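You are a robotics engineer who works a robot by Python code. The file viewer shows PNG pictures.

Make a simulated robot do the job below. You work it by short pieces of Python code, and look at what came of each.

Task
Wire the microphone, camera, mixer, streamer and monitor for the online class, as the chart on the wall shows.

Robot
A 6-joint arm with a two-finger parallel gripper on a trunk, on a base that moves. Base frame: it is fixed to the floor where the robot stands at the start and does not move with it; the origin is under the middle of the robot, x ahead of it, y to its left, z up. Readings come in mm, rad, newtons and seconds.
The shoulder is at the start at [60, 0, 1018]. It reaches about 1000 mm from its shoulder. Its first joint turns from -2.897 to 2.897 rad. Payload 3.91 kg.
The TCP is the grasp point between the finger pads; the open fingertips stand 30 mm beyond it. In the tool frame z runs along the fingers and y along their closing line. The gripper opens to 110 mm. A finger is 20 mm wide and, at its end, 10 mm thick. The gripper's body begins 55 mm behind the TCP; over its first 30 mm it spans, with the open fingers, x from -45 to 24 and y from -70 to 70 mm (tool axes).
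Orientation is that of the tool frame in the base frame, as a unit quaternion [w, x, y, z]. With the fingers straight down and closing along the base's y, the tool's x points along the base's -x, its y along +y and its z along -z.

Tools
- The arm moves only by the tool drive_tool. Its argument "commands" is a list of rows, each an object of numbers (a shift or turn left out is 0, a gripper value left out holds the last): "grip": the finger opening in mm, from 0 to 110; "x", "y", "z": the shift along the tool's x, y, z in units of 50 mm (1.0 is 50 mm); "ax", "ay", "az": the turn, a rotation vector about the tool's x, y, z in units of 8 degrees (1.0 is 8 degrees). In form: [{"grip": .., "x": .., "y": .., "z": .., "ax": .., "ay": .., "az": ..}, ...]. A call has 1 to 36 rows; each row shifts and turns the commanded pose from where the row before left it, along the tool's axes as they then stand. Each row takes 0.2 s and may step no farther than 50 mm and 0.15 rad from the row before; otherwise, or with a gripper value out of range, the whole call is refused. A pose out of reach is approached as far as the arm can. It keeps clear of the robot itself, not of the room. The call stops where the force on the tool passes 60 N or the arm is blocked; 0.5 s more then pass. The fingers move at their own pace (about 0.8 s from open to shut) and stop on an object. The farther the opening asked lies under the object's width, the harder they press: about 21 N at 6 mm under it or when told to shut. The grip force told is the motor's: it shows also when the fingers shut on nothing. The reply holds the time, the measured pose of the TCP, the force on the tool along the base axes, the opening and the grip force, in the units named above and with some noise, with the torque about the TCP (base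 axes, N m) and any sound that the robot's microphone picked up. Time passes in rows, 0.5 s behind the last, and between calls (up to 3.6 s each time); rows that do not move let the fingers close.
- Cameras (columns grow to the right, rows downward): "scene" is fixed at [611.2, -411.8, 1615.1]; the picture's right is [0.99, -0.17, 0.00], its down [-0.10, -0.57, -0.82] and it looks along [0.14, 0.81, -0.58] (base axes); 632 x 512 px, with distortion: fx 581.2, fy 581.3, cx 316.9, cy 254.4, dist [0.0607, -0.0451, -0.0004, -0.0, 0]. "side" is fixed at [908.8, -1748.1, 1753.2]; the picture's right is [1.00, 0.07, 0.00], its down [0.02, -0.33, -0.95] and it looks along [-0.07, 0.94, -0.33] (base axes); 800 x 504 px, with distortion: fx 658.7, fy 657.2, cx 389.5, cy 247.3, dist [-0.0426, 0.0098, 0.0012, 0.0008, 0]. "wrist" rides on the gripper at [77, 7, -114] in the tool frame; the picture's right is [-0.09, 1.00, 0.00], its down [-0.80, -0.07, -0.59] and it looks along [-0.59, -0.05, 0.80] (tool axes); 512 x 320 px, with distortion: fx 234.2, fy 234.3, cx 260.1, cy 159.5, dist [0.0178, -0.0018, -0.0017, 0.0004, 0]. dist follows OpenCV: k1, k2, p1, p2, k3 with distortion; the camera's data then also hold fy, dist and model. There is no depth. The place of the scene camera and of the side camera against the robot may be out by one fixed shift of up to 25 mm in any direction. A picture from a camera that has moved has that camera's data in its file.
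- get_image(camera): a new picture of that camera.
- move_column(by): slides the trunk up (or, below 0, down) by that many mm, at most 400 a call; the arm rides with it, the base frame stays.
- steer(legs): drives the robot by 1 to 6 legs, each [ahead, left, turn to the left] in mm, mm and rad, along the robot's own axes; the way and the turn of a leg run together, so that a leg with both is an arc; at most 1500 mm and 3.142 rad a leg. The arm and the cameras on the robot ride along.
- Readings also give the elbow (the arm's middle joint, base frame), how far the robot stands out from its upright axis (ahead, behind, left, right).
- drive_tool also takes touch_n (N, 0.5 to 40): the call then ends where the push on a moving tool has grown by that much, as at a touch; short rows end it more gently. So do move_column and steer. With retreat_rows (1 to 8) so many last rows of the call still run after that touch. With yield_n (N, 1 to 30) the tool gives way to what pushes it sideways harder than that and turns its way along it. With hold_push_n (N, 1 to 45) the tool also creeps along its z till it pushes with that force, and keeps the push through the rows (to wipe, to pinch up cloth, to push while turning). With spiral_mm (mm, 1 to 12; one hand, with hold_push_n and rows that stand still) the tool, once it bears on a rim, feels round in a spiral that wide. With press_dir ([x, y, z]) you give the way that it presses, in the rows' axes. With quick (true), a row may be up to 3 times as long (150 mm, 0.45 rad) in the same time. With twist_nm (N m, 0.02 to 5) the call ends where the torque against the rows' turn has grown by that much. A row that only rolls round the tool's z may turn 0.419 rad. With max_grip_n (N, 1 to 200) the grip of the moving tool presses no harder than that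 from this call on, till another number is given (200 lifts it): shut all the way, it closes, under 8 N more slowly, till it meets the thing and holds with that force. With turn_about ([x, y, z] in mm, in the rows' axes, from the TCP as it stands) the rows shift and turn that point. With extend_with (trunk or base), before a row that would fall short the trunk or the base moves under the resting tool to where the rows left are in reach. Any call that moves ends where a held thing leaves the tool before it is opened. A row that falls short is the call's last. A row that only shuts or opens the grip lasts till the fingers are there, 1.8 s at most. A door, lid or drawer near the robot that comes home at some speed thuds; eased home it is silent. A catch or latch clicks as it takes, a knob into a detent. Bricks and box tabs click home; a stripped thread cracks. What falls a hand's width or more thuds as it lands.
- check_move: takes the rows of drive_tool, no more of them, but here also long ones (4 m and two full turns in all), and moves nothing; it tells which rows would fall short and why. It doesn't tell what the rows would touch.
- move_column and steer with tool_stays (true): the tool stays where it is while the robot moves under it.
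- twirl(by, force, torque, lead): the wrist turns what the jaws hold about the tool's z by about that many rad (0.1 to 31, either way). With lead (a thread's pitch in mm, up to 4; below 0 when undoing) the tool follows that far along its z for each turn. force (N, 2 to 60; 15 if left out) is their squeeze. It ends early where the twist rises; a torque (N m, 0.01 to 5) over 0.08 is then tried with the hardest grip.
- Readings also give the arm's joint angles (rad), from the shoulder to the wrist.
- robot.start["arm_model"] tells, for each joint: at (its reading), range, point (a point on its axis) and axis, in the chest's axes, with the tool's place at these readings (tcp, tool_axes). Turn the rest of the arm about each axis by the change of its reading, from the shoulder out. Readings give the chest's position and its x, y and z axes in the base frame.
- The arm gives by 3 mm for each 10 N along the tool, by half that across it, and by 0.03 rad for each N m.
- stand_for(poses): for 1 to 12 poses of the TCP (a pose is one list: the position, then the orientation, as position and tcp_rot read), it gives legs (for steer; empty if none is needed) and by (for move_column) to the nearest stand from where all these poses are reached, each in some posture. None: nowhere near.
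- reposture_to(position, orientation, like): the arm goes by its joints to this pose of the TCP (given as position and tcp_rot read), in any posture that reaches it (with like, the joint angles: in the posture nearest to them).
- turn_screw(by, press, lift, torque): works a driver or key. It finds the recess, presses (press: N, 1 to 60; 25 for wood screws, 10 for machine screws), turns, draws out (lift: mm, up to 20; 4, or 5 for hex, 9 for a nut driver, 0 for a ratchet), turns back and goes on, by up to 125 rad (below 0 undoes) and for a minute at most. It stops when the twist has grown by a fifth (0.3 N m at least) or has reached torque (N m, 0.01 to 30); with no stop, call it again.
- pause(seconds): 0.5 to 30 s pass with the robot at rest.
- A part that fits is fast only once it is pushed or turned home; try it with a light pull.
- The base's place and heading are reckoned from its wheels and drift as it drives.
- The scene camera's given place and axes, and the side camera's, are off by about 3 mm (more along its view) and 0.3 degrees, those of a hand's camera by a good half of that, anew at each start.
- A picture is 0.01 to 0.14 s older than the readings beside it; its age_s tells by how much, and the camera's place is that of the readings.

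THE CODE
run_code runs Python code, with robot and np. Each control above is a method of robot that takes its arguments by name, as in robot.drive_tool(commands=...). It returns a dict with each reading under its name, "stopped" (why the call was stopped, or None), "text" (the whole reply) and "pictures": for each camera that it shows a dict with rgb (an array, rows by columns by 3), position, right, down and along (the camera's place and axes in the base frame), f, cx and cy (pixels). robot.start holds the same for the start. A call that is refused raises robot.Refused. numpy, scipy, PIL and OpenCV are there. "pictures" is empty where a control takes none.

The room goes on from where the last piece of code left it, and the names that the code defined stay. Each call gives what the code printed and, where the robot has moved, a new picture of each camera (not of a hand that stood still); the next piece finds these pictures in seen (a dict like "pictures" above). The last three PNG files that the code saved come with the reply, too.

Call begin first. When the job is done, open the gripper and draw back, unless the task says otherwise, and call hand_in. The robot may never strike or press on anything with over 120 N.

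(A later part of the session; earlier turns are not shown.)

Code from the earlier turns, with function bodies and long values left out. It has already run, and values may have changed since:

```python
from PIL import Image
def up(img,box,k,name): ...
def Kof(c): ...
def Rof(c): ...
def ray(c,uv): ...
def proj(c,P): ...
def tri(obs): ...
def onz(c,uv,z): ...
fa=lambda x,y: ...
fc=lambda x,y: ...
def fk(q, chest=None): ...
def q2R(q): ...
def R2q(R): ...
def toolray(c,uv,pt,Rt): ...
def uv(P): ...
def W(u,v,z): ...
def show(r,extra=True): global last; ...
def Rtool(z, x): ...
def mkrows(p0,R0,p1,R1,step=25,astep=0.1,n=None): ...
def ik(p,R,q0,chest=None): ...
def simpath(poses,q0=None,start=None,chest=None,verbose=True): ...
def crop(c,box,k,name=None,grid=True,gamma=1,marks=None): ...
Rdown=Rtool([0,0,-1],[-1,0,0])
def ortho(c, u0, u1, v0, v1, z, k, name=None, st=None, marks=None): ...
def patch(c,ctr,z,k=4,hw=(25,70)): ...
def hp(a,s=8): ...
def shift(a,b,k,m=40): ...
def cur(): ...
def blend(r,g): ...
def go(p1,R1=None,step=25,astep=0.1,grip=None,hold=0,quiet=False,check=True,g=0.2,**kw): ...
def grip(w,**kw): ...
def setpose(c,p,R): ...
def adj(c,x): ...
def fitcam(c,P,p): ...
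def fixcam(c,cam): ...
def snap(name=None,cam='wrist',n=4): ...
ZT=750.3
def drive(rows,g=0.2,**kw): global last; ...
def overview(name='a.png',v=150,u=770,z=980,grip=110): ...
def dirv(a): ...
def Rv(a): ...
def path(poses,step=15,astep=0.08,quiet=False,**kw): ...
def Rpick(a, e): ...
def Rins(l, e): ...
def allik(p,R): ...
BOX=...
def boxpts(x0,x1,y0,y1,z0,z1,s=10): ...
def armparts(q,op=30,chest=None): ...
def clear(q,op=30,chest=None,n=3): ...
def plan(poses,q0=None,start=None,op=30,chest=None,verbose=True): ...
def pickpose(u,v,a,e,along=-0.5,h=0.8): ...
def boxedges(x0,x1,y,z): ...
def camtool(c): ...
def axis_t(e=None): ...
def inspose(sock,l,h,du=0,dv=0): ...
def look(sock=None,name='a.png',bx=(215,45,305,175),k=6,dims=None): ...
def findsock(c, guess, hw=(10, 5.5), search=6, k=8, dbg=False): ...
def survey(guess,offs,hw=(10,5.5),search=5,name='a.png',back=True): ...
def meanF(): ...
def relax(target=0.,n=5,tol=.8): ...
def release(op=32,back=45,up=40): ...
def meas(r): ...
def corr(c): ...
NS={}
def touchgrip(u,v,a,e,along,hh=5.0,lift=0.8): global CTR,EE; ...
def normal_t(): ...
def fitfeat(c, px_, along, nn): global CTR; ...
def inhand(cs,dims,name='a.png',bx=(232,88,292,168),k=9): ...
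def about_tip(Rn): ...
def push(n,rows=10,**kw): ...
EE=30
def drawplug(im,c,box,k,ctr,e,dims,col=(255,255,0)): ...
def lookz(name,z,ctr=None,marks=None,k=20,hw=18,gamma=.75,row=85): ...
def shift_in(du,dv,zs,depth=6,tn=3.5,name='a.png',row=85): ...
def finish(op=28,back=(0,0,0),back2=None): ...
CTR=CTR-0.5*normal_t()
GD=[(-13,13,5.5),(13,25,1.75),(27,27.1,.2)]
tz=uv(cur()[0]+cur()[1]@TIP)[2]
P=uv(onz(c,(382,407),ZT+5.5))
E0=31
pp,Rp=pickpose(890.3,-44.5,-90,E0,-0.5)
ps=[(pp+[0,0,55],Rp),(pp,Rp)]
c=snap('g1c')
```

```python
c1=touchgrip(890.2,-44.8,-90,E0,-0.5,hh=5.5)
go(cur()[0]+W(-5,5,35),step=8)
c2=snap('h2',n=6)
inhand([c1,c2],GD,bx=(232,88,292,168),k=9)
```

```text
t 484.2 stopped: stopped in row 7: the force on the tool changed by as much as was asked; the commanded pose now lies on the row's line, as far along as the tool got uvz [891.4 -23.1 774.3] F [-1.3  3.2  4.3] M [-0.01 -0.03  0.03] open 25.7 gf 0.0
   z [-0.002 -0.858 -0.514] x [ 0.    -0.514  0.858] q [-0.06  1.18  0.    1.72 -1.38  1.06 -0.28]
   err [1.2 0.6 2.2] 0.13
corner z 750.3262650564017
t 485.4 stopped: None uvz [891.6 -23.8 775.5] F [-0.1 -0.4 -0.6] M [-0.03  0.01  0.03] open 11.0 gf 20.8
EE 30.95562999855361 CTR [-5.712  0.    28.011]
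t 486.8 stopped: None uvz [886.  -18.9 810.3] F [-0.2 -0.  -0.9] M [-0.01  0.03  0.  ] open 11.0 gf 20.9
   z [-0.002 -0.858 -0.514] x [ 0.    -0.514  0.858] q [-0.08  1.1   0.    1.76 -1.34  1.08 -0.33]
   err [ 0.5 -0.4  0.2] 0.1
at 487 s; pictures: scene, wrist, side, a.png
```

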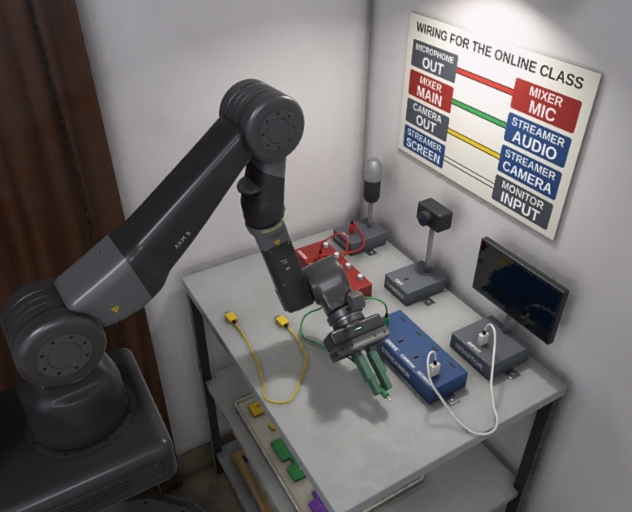

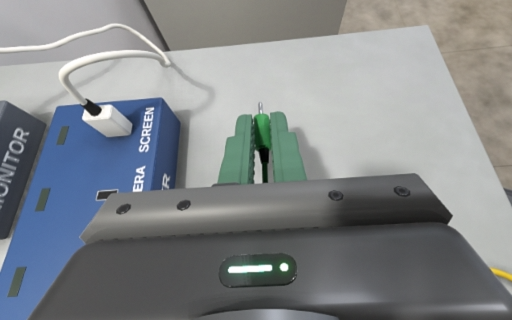

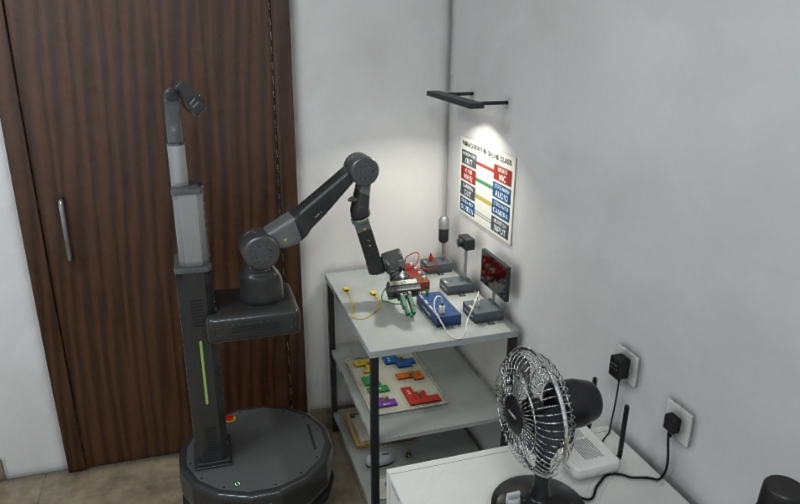

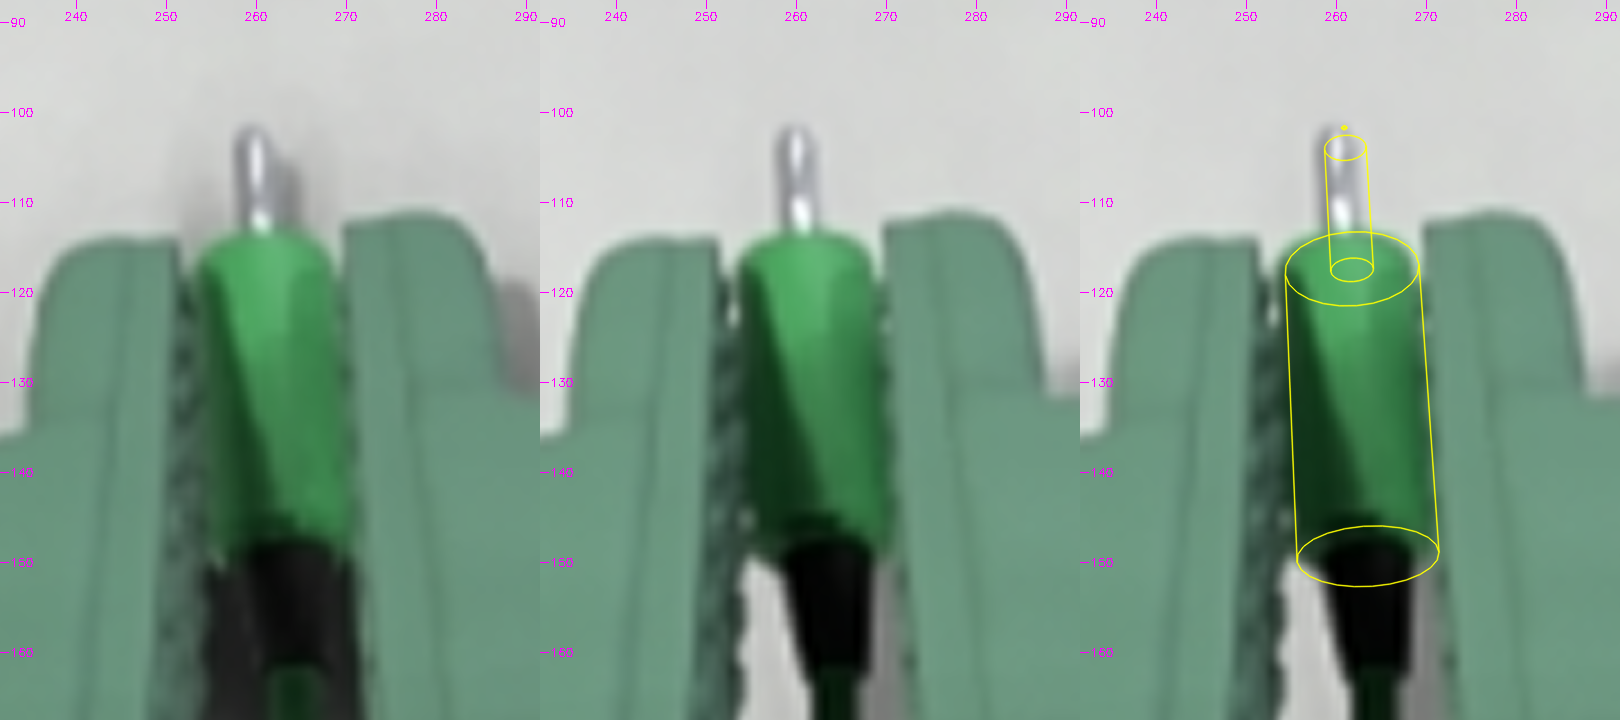

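```python
fitfeat(c2,(259.9,101.2),27,0);TIP=CTR+26.2*axis_t();print(TIP)
L=235;dl=dirv(L)
ps=[(cur()[0]+W(-30,10,70),cur()[1]),(W(830,60,950),Rv(80)),(W(900,220,950),Rins(L,EE)),inspose(NS['MAIN'],L,50,du=-15,dv=-5)]
print(plan(ps+[inspose(NS['MAIN'],L,10,du=-8*dl[0],dv=-8*dl[1]),inspose(NS['MAIN'],L,-14)],op=11)[::2]);path(ps,step=12,astep=.08)
c=snap(cam='scene');crop(c,(200,200,460,460),3.8,'a.png')
```

```text
shift [ 0.58  -0.716] CTR [-5.414 -0.716 28.509]
[ 8.063 -0.716 50.977]
  q [-0.11  0.91  1.88 -1.27  1.1  -0.39] jump 0.05 marg 0.77 err 0.0 min (52, 'hand', 'streamer') end [(100, 'hand', 'gplug1'), (103, 'fingers', 'wplug1')]
  q [ 0.03  0.51  1.72  0.    0.9  -1.43] jump 0.13 marg 0.77 err 0.0 min (108, 'fingers', 'wplug1') end [(170, 'fingers', 'wplug1'), (175, 'hand', 'wplug1')]
  q [-0.11  0.56  1.64  0.66  0.68 -1.31] jump 0.10 marg 0.95 err 0.0 min (147, 'fingers', 'rplug1') end [(147, 'fingers', 'rplug1'), (161, 'fingers', 'gplug1')]
  q [-0.13  0.78  1.46  0.69  0.64 -1.34] jump 0.06 marg 1.06 err 0.0 min (75, 'fingers', 'rplug1') end [(75, 'fingers', 'rplug1'), (92, 'fingers', 'mixer')]
  q [-0.15  0.88  1.4   0.73  0.6  -1.37] jump 0.05 marg 1.18 err 0.0 min (52, 'fingers', 'mixer') end [(52, 'fingers', 'mixer'), (55, 'fingers', 'knobs')]
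  q [-0.13  0.92  1.41  0.78  0.57 -1.45] jump 0.04 marg 1.14 err 0.0 min (28, 'fingers', 'mixer') end [(28, 'fingers', 'mixer'), (39, 'fingers', 'knobs')]
(np.True_, 28)
t 496.3 stopped: None uvz [966.  237.5 889.1] F [-0.3  0.2 -1.4] M [ 0.04 -0.04 -0.02] open 10.9 gf 21.2
   z [ 0.294  0.421 -0.858] x [-0.491 -0.704 -0.514] q [-0.13  0.78  0.    1.46  0.7   0.64 -1.35]
at 496 s; pictures: scene, wrist, side, a.png
```

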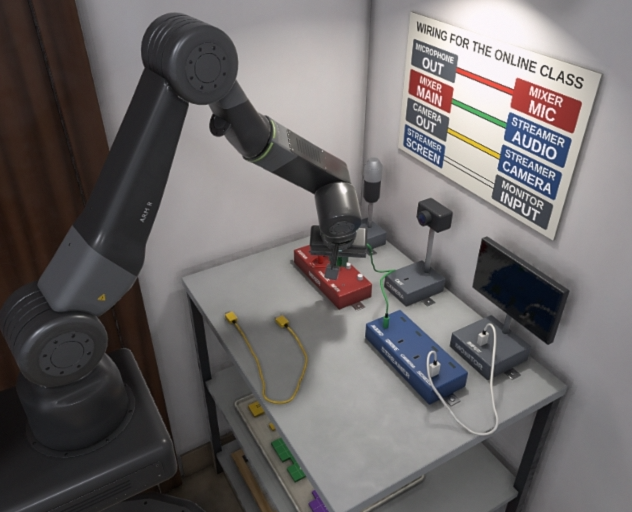

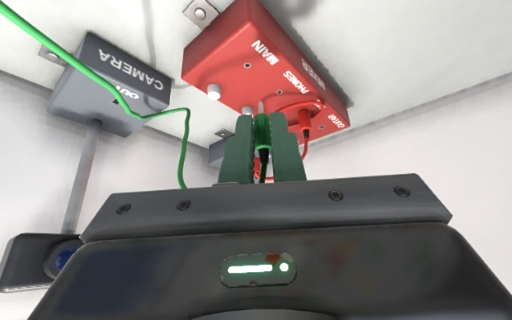

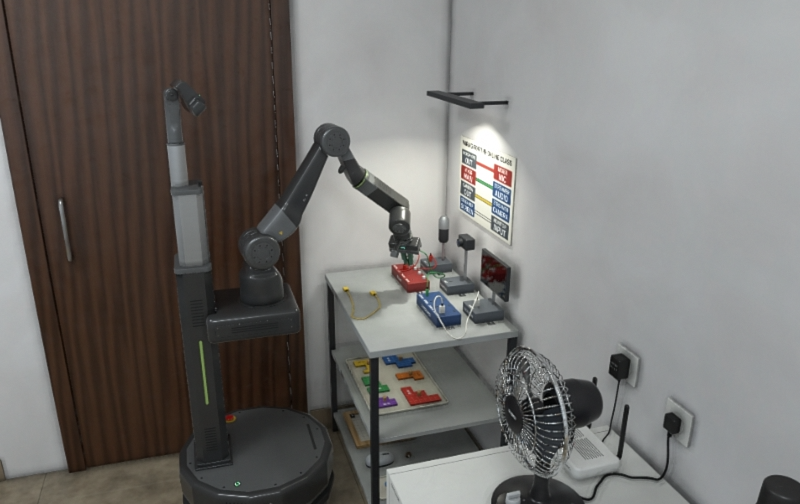

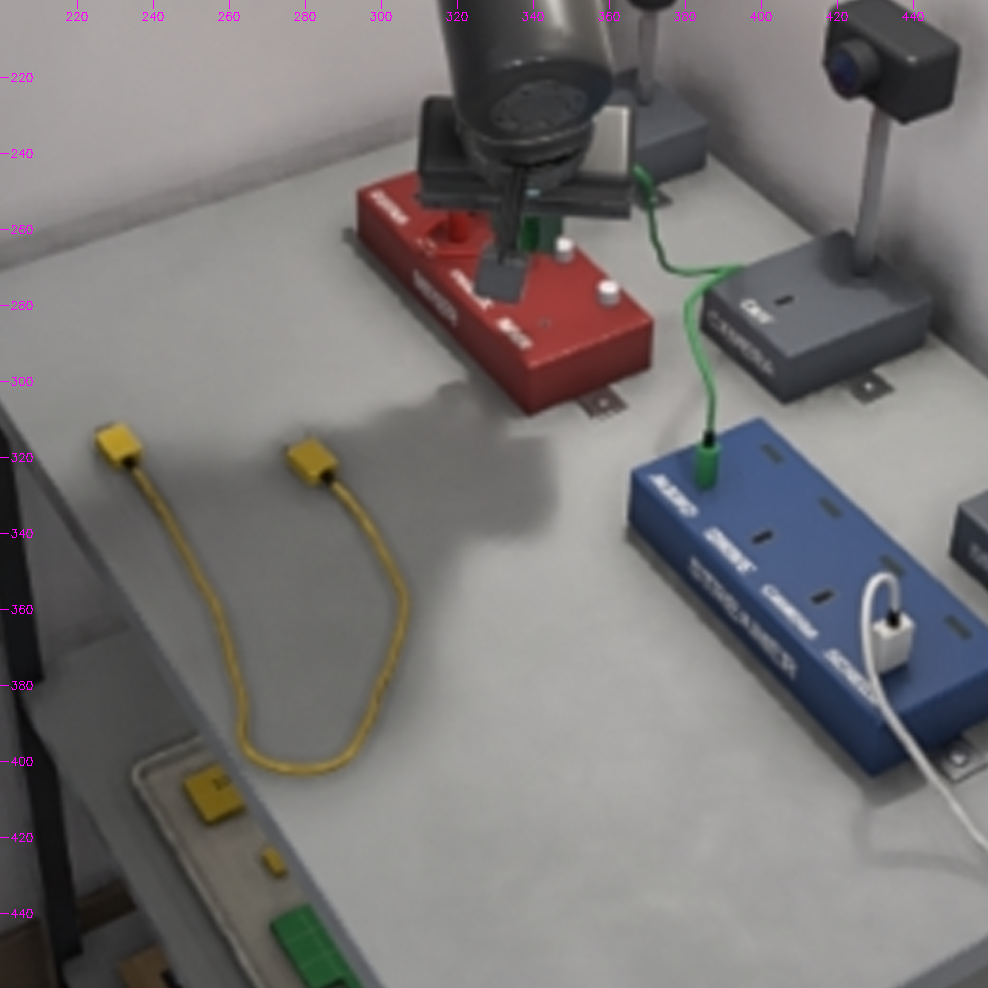

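```python
path([inspose(NS['MAIN'],L,25,du=-8*dl[0],dv=-8*dl[1]),inspose(NS['MAIN'],L,8,du=-8*dl[0],dv=-8*dl[1])],step=8,touch_n=3)
c=look(NS['MAIN'],dims=GD,bx=(225,65,295,170),k=8,name='b.png')
r=go(cur()[0]-[0,0,14],step=1,touch_n=2,g=0)
tz=uv(cur()[0]+cur()[1]@TIP)[2]
c=lookz('a.png',tz,row=75,hw=14,k=25)
```

```text
t 498.7 stopped: None uvz [985.2 249.5 846.7] F [ 0.5 -0.4 -0.6] M [-0.01  0.   -0.03] open 10.9 gf 21.6
   z [ 0.294  0.421 -0.858] x [-0.491 -0.704 -0.514] q [-0.15  0.88  0.    1.4   0.74  0.59 -1.38]
t 501.2 stopped: stopped in row 10: the force on the tool changed by as much as was asked; the commanded pose now lies on the row's line, as far along as the tool got uvz [983.7 248.9 838.3] F [-0.1  0.8 -1.2] M [ 0.    0.   -0.03] open 10.9 gf 21.4
   z [ 0.294  0.421 -0.858] x [-0.491 -0.704 -0.514] q [-0.14  0.9   0.    1.41  0.75  0.58 -1.41]
   err [-1.9  0.   5.5] 0.08
tip [997.28 264.29 790.43]
at 501 s; pictures: scene, wrist, side, b.png, a.png
```

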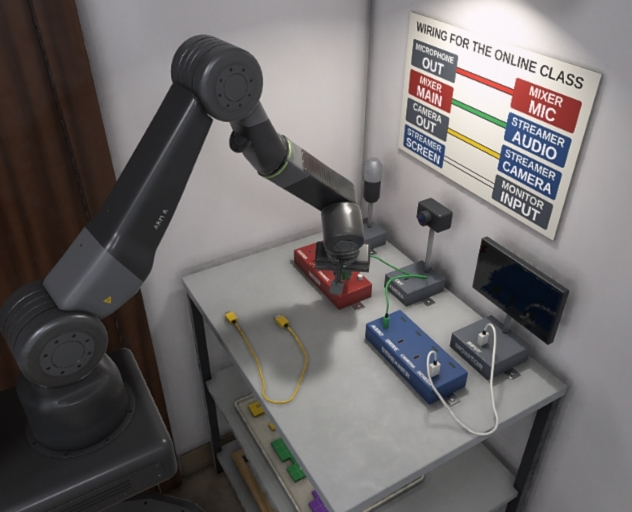

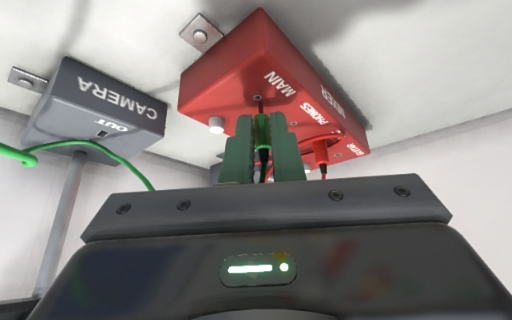

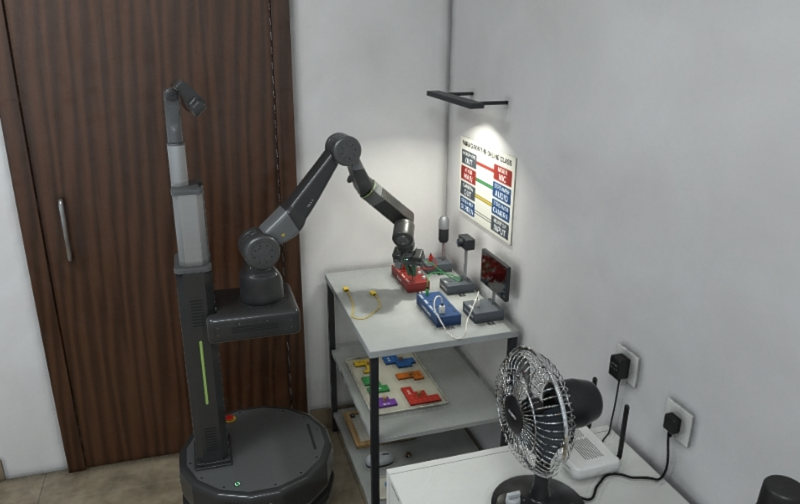

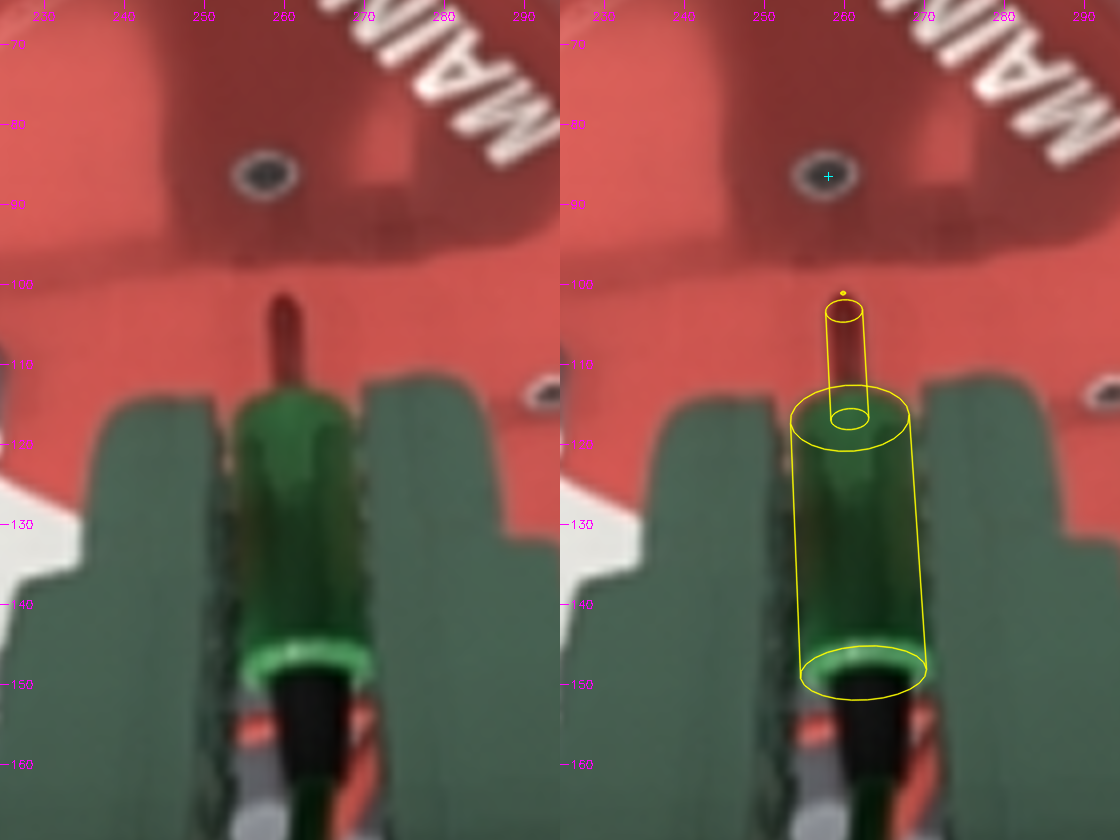

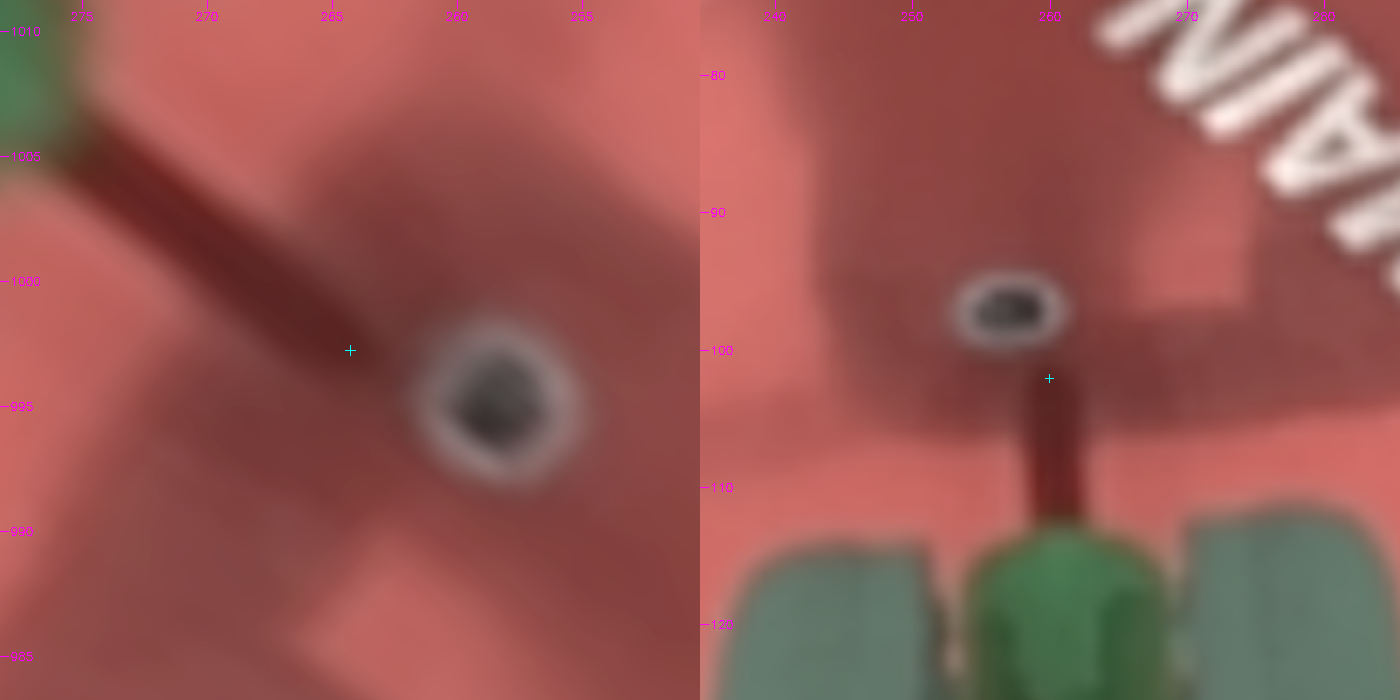

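```python
c=shift_in(-2.1,-5.9,tz,depth=6,row=80)
```

```text
t 505.4 stopped: stopped in row 10: the force on the tool changed by as much as was asked; the commanded pose now lies on the row's line, as far along as the tool got uvz [982.4 243.3 836.5] F [-1.5 -1.2 -0.3] M [-0.06  0.02 -0.02] open 10.9 gf 20.4
   z [ 0.294  0.421 -0.858] x [-0.491 -0.704 -0.514] q [-0.13  0.9   0.    1.41  0.76  0.59 -1.42]
   err [-1.1  0.3  4.2] 0.08
tip [995.18 258.39 788.63]
at 505 s; pictures: scene, wrist, side, a.png
```

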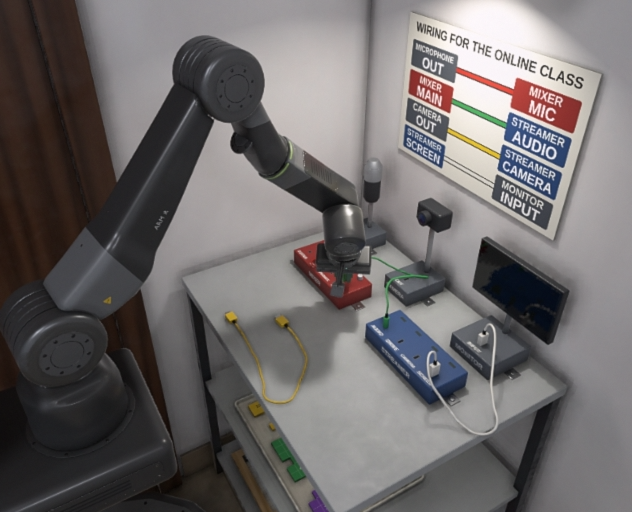

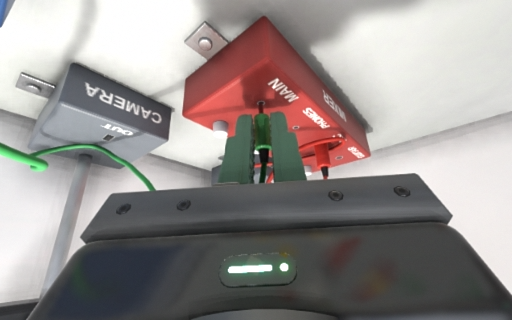

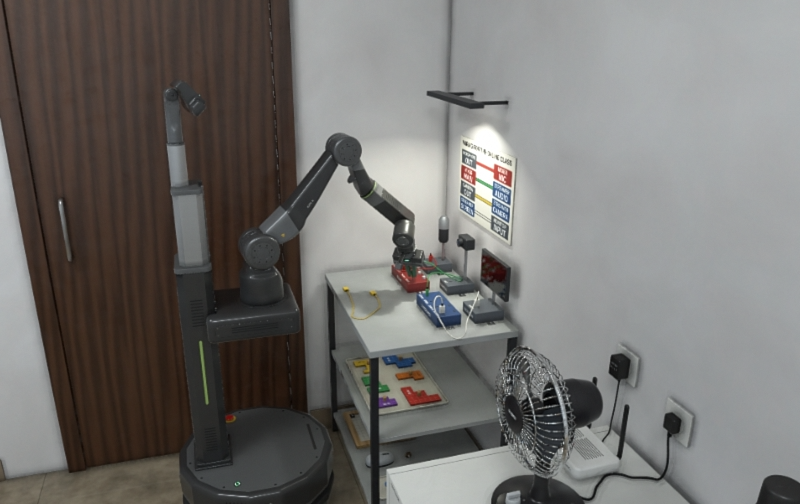

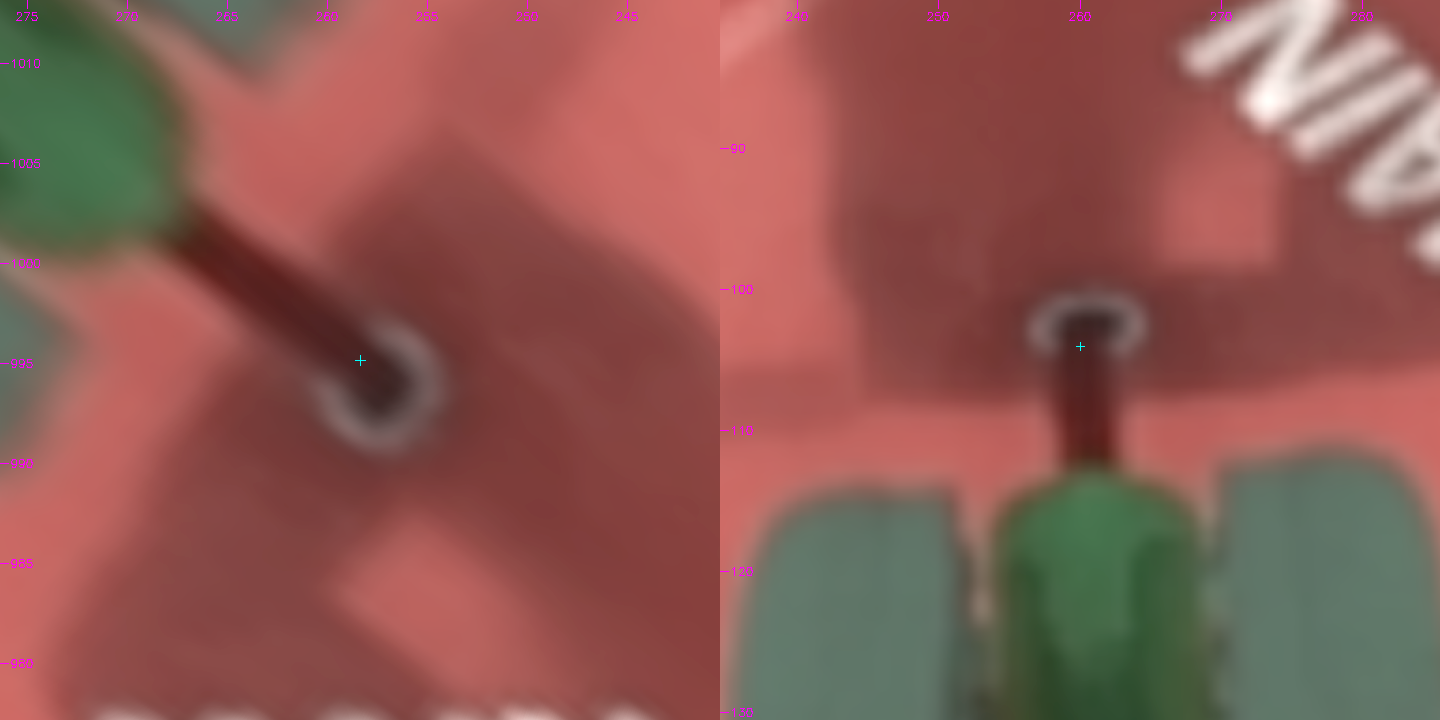

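```python
r=push(12,14)
print(r['text'])
c=lookz('a.png',tz,row=80)
```

```text
t 508.4 stopped: None uvz [982.5 242.3 823.2] F [-4.1 -1.8 10.6] M [0.04 0.03 0.02] open 10.9 gf 20.6
   >> heard: snap
   tip [994.2 257.9 775.4] meanF [-1.94, -2.57, 6.85] | heard: snap
t: 508.4
position: [830.4, 578.3, 823.2]
tcp_rot: [0.211, -0.593, 0.759, 0.166]
contact_force: [-3.2, -3.2, 10.6]
mean force: [-1.94, -2.57, 6.85]
moment: [0.03, 0.04, 0.02]
opening: 10.9
grip_force: 20.6
joint angles: [-0.129, 0.925, 0.0, 1.403, 0.785, 0.574, -1.454]
elbow: [610.8, 424.9, 1317.1]
joints allow a turn about the tool's z of: [4.363, -1.571]
trunk travel left (down, up): [-433.0, 107.0]
robot x, y, heading: [275.8, 254.2, 0.366]
stands out: [673.0, 280.0, 280.0, 280.0]
chest position: [278.5, 255.3, 1019.3]
chest axes: [[0.9343, 0.3564, -0.0005], [-0.3564, 0.9343, 0.0001], [0.0005, 0.0001, 1.0]]
heard: snap
tip [994.17 257.89 775.4 ]
at 508 s; pictures: scene, wrist, side, a.png
```

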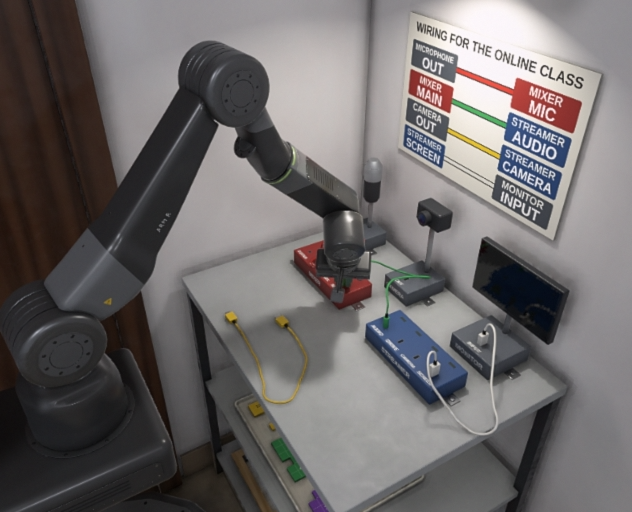

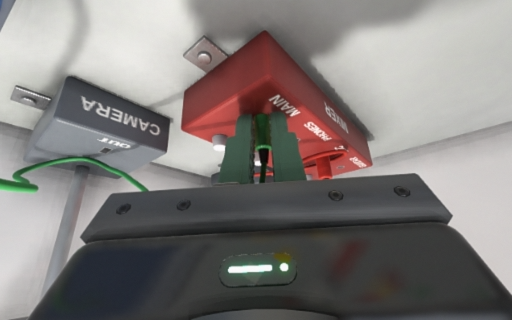

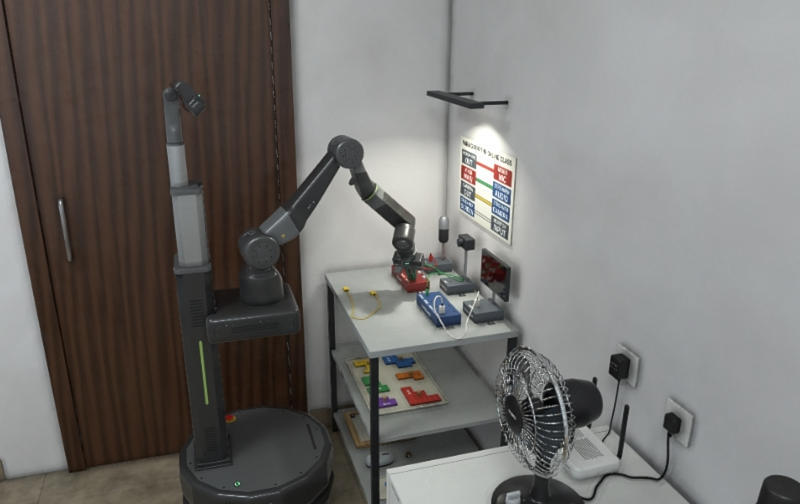

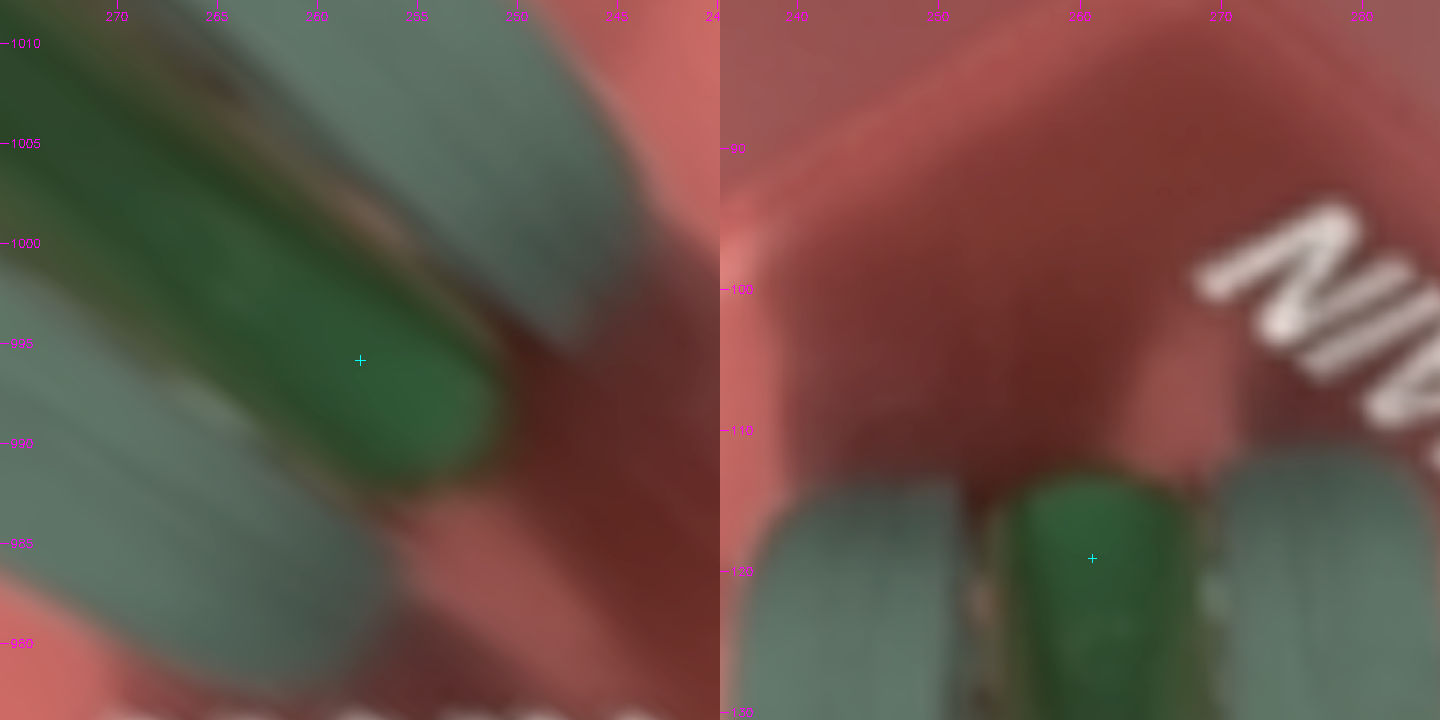

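```python
c=finish(23,(-12,-19,40),(-35,-35,100))
print(BOX)
```

```text
   F [-4.5 -1.9  9.9] z 823.2
   F [-1.4 -1.6  4.8] z 823.2
   F [-0.3 -1.8  2. ] z 823.2
   F [-0.4  1.1 -0.7] z 823.2
   F [-0.8  1.3 -1.1] z 823.2
   F [ 0.7  0.6 -4. ] z 823.3
   F [ 1.4  0.5 -4.2] z 823.3
   F [-2.  -0.6  4. ]
   F [-2.5 -0.4  4.2] z 823.3
   F [-1.  -1.4  2. ] z 823.3
t 517.6 stopped: None uvz [982.7 243.4 823.6] F [-0.3 -0.7  0.1] M [-0.01 -0.02  0.  ] open 23.1 gf 0.0
  q [-0.1   0.83  1.45  0.73  0.62 -1.42] jump 0.05 marg 1.18 err 0.0 min (46, 'fingers', 'mixer') end [(67, 'fingers', 'mixer'), (80, 'fingers', 'rplug1')]
  q [-0.08  0.68  1.51  0.67  0.7  -1.35] jump 0.05 marg 1.15 err 0.0 min (87, 'fingers', 'mixer') end [(116, 'fingers', 'gplug1'), (119, 'fingers', 'rplug1')]
(np.True_, 46)
t 522.6 stopped: None uvz [947.4 208.7 921.9] F [ 0.4  0.1 -0.2] M [-0.    0.02 -0.02] open 23.1 gf 0.2
   z [ 0.297  0.421 -0.857] x [-0.492 -0.702 -0.515] q [-0.08  0.69  0.    1.51  0.67  0.7  -1.35]
{'table': (704, 1220, -172, 512, 700, 750.3), 'streamer': (957, 1053, -80, 128, 750.3, 791.5), 'mixer': (956, 1052, 226, 438, 750.3, 791.5), 'knobs': (1027, 1046, 250, 415, 786, 801.5), 'monbase': (1097, 1210, -90, 18, 750.3, 791.5), 'screen': (1179, 1206, -136, 64, 838, 965), 'cambase': (1097, 1210, 162, 246, 750.3, 791.5), 'camhead': (1163, 1208, 170, 240, 912, 968.5), 'camlens': (1150, 1170, 190, 220, 923, 957.5), 'campole': (1175, 1194, 196, 212, 786, 919.5), 'micbase': (1096, 1210, 384, 470, 750.3, 791.5), 'mic': (1160, 1205, 405, 448, 865, 989.5), 'micpole': (1173, 1192, 419, 435, 786, 874.5), 'wallback': (1222, 1400, -600, 600, 0, 2000), 'wallleft': (0, 1400, 520, 700, 0, 2000), 'wplug1': (975, 1005, -110, -45, 791, 880), 'wplug2': (1115, 1140, -100, -30, 791, 880), 'rplug1': (975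, 1060, 325, 380, 791, 870), 'rplug2': (1110, 1140, 385, 440, 791, 835), 'gplug1': (985, 1001, 90, 106, 791, 835)}
at 523 s; pictures: scene, wrist, side
```

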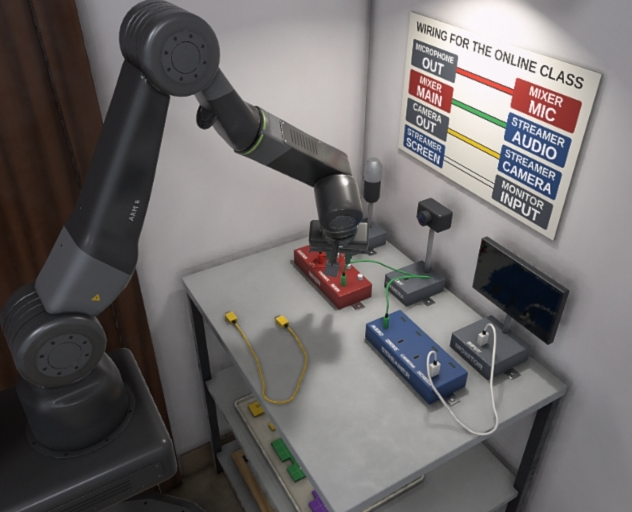

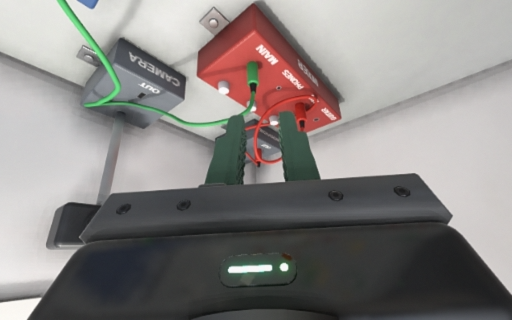

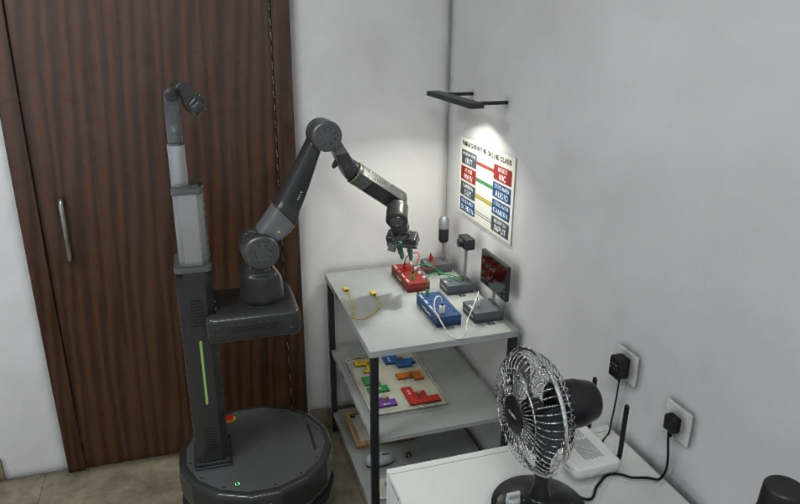

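```python
BOX['gplug2']=(985,1001,250,266,791,835)
cA=c
cs=snap('sc',cam='scene',n=6);cd=snap('sd',cam='side',n=6)
Image.fromarray(crop(cA,(40,0,290,170),5)).save('a.png')
Image.fromarray(crop(cs,(325,235,465,345),8)).save('b.png')
Image.fromarray(crop(cd,(385,240,505,330),9)).save('c.png')
```

```text
at 523 s; pictures: a.png, b.png, c.png
```

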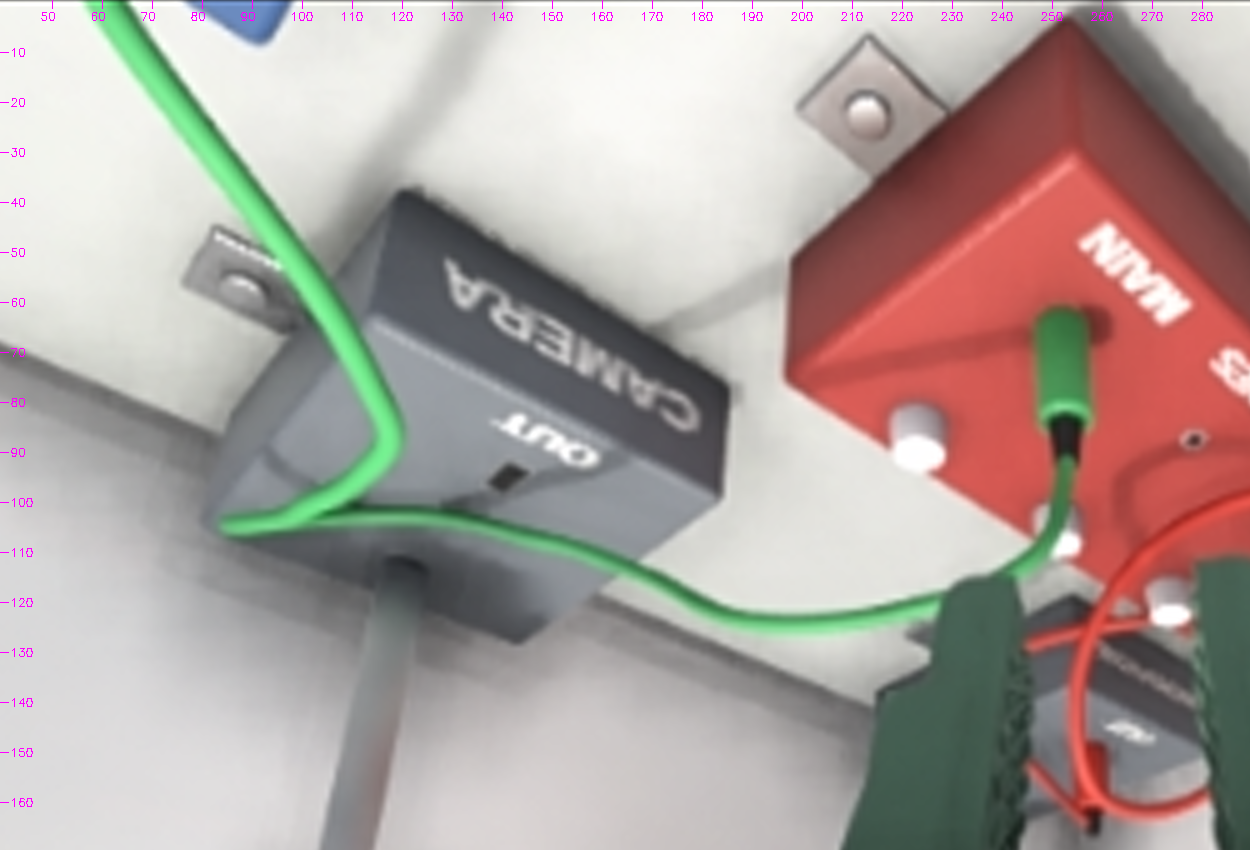

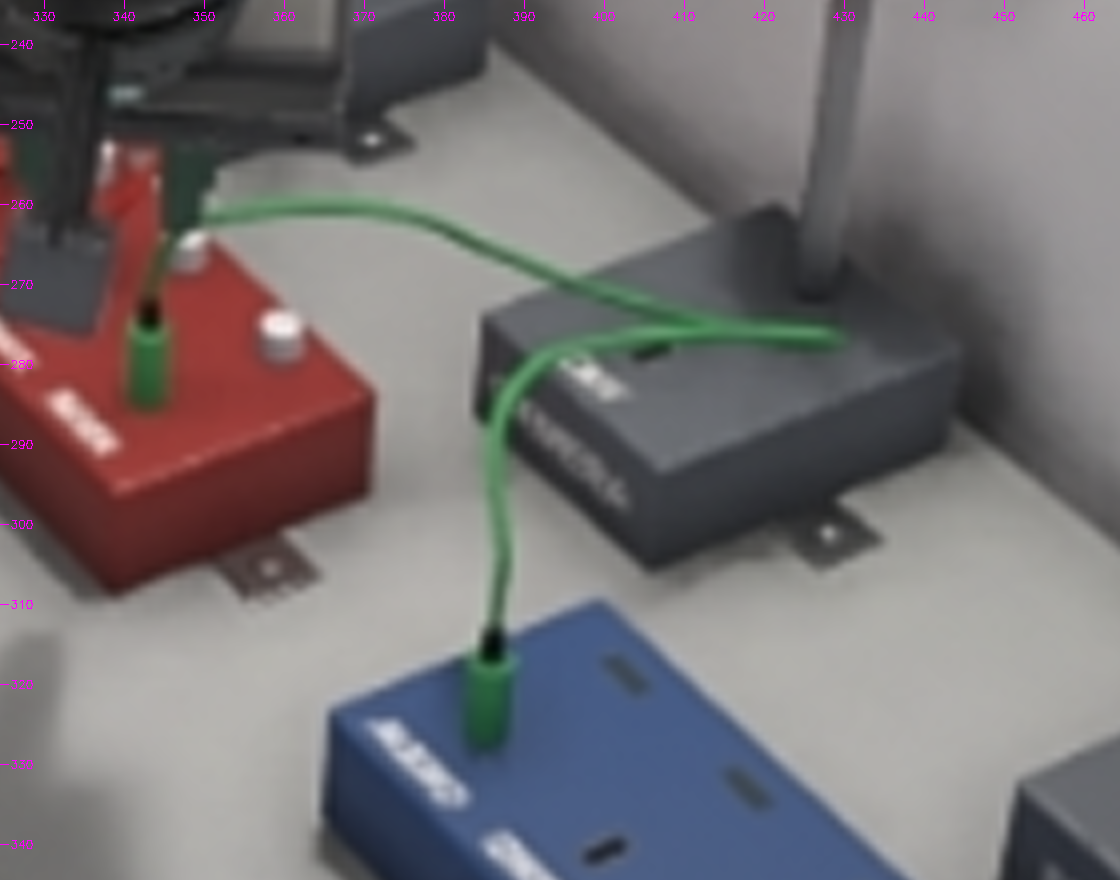

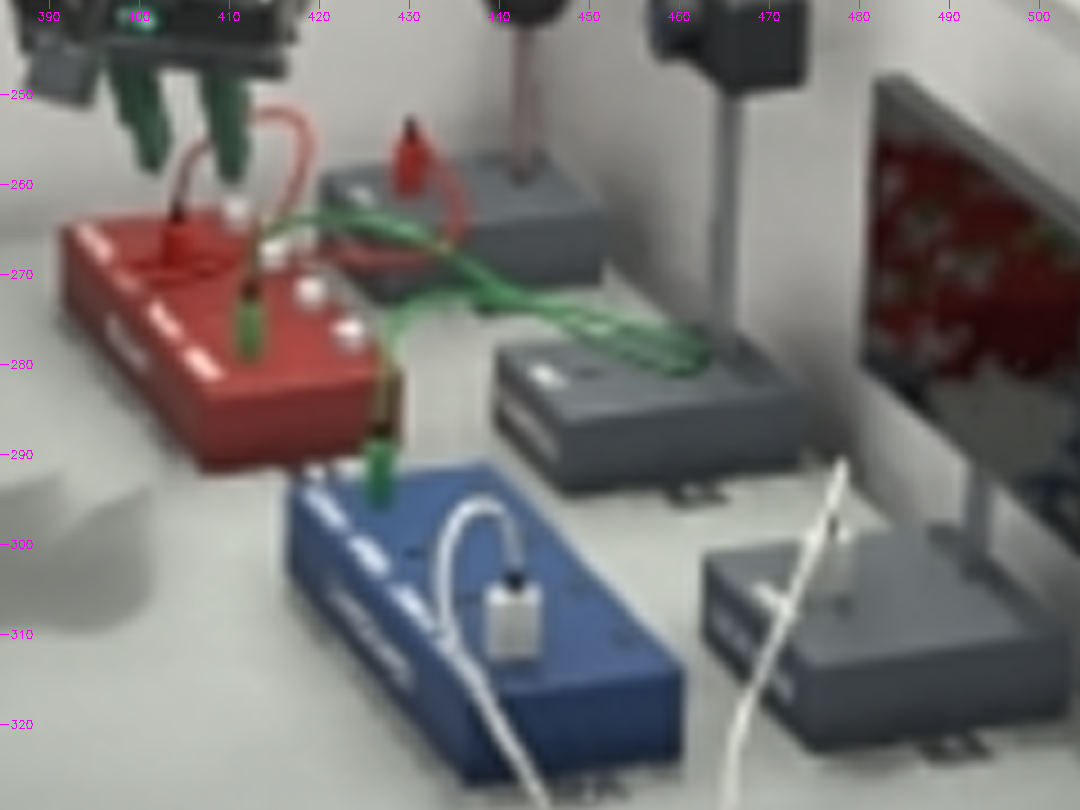

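```python
ps=[(W(960,190,960),cur()[1]),(W(1040,170,950),Rv(0))]
print(plan(ps,op=100)[::2])
print(Rv(0).round(2), Rdown.round(2))
```

```text
  q [-0.04  0.64  1.45  0.61  0.8  -1.3 ] jump 0.05 marg 1.17 err 0.0 min (112, 'fingers', 'gplug1') end [(126, 'fingers', 'gplug1'), (134, 'fingers', 'camlens')]
  q [-0.16  0.9   1.02  0.    1.22  0.15] jump 0.16 marg 0.78 err 0.0 min (92, 'hand', 'camlens') end [(92, 'hand', 'camlens'), (95, 'hand', 'camhead')]
(np.True_, 92)
[[-0.93 -0.36  0.  ]
 [-0.36  0.93  0.  ]
 [ 0.    0.   -1.  ]] [[-0.93 -0.36  0.  ]
 [-0.36  0.93  0.  ]
 [ 0.    0.   -1.  ]]
at 523 s; pictures: none, as the robot has not moved
```

```python
path(ps,step=20);grip(100)
cB=snap('gB',n=6)
Image.fromarray(crop(cB,(100,0,420,200),4)).save('a.png')
ortho(cB,940,1220,40,320,800,3.5,'b.png',st=20,marks=[NS['COUT']])
cs=snap('sc',cam='scene',n=6);cd=snap('sd',cam='side',n=6)
```

```text
t 526.4 stopped: None uvz [1039.   169.9  950. ] F [-0.   0.4 -0.2] M [-0.    0.02  0.  ] open 23.1 gf 0.0
   z [-0.002 -0.002 -1.   ] x [-1.     0.005  0.002] q [-0.16  0.89  0.    1.03 -0.    1.22  0.16]
t 527.6 stopped: None uvz [1038.8  170.2  950. ] F [0.1 0.2 0. ] M [-0.02  0.01 -0.02] open 100.0 gf 0.0
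at 528 s; pictures: scene, wrist, side, a.png, b.png
```

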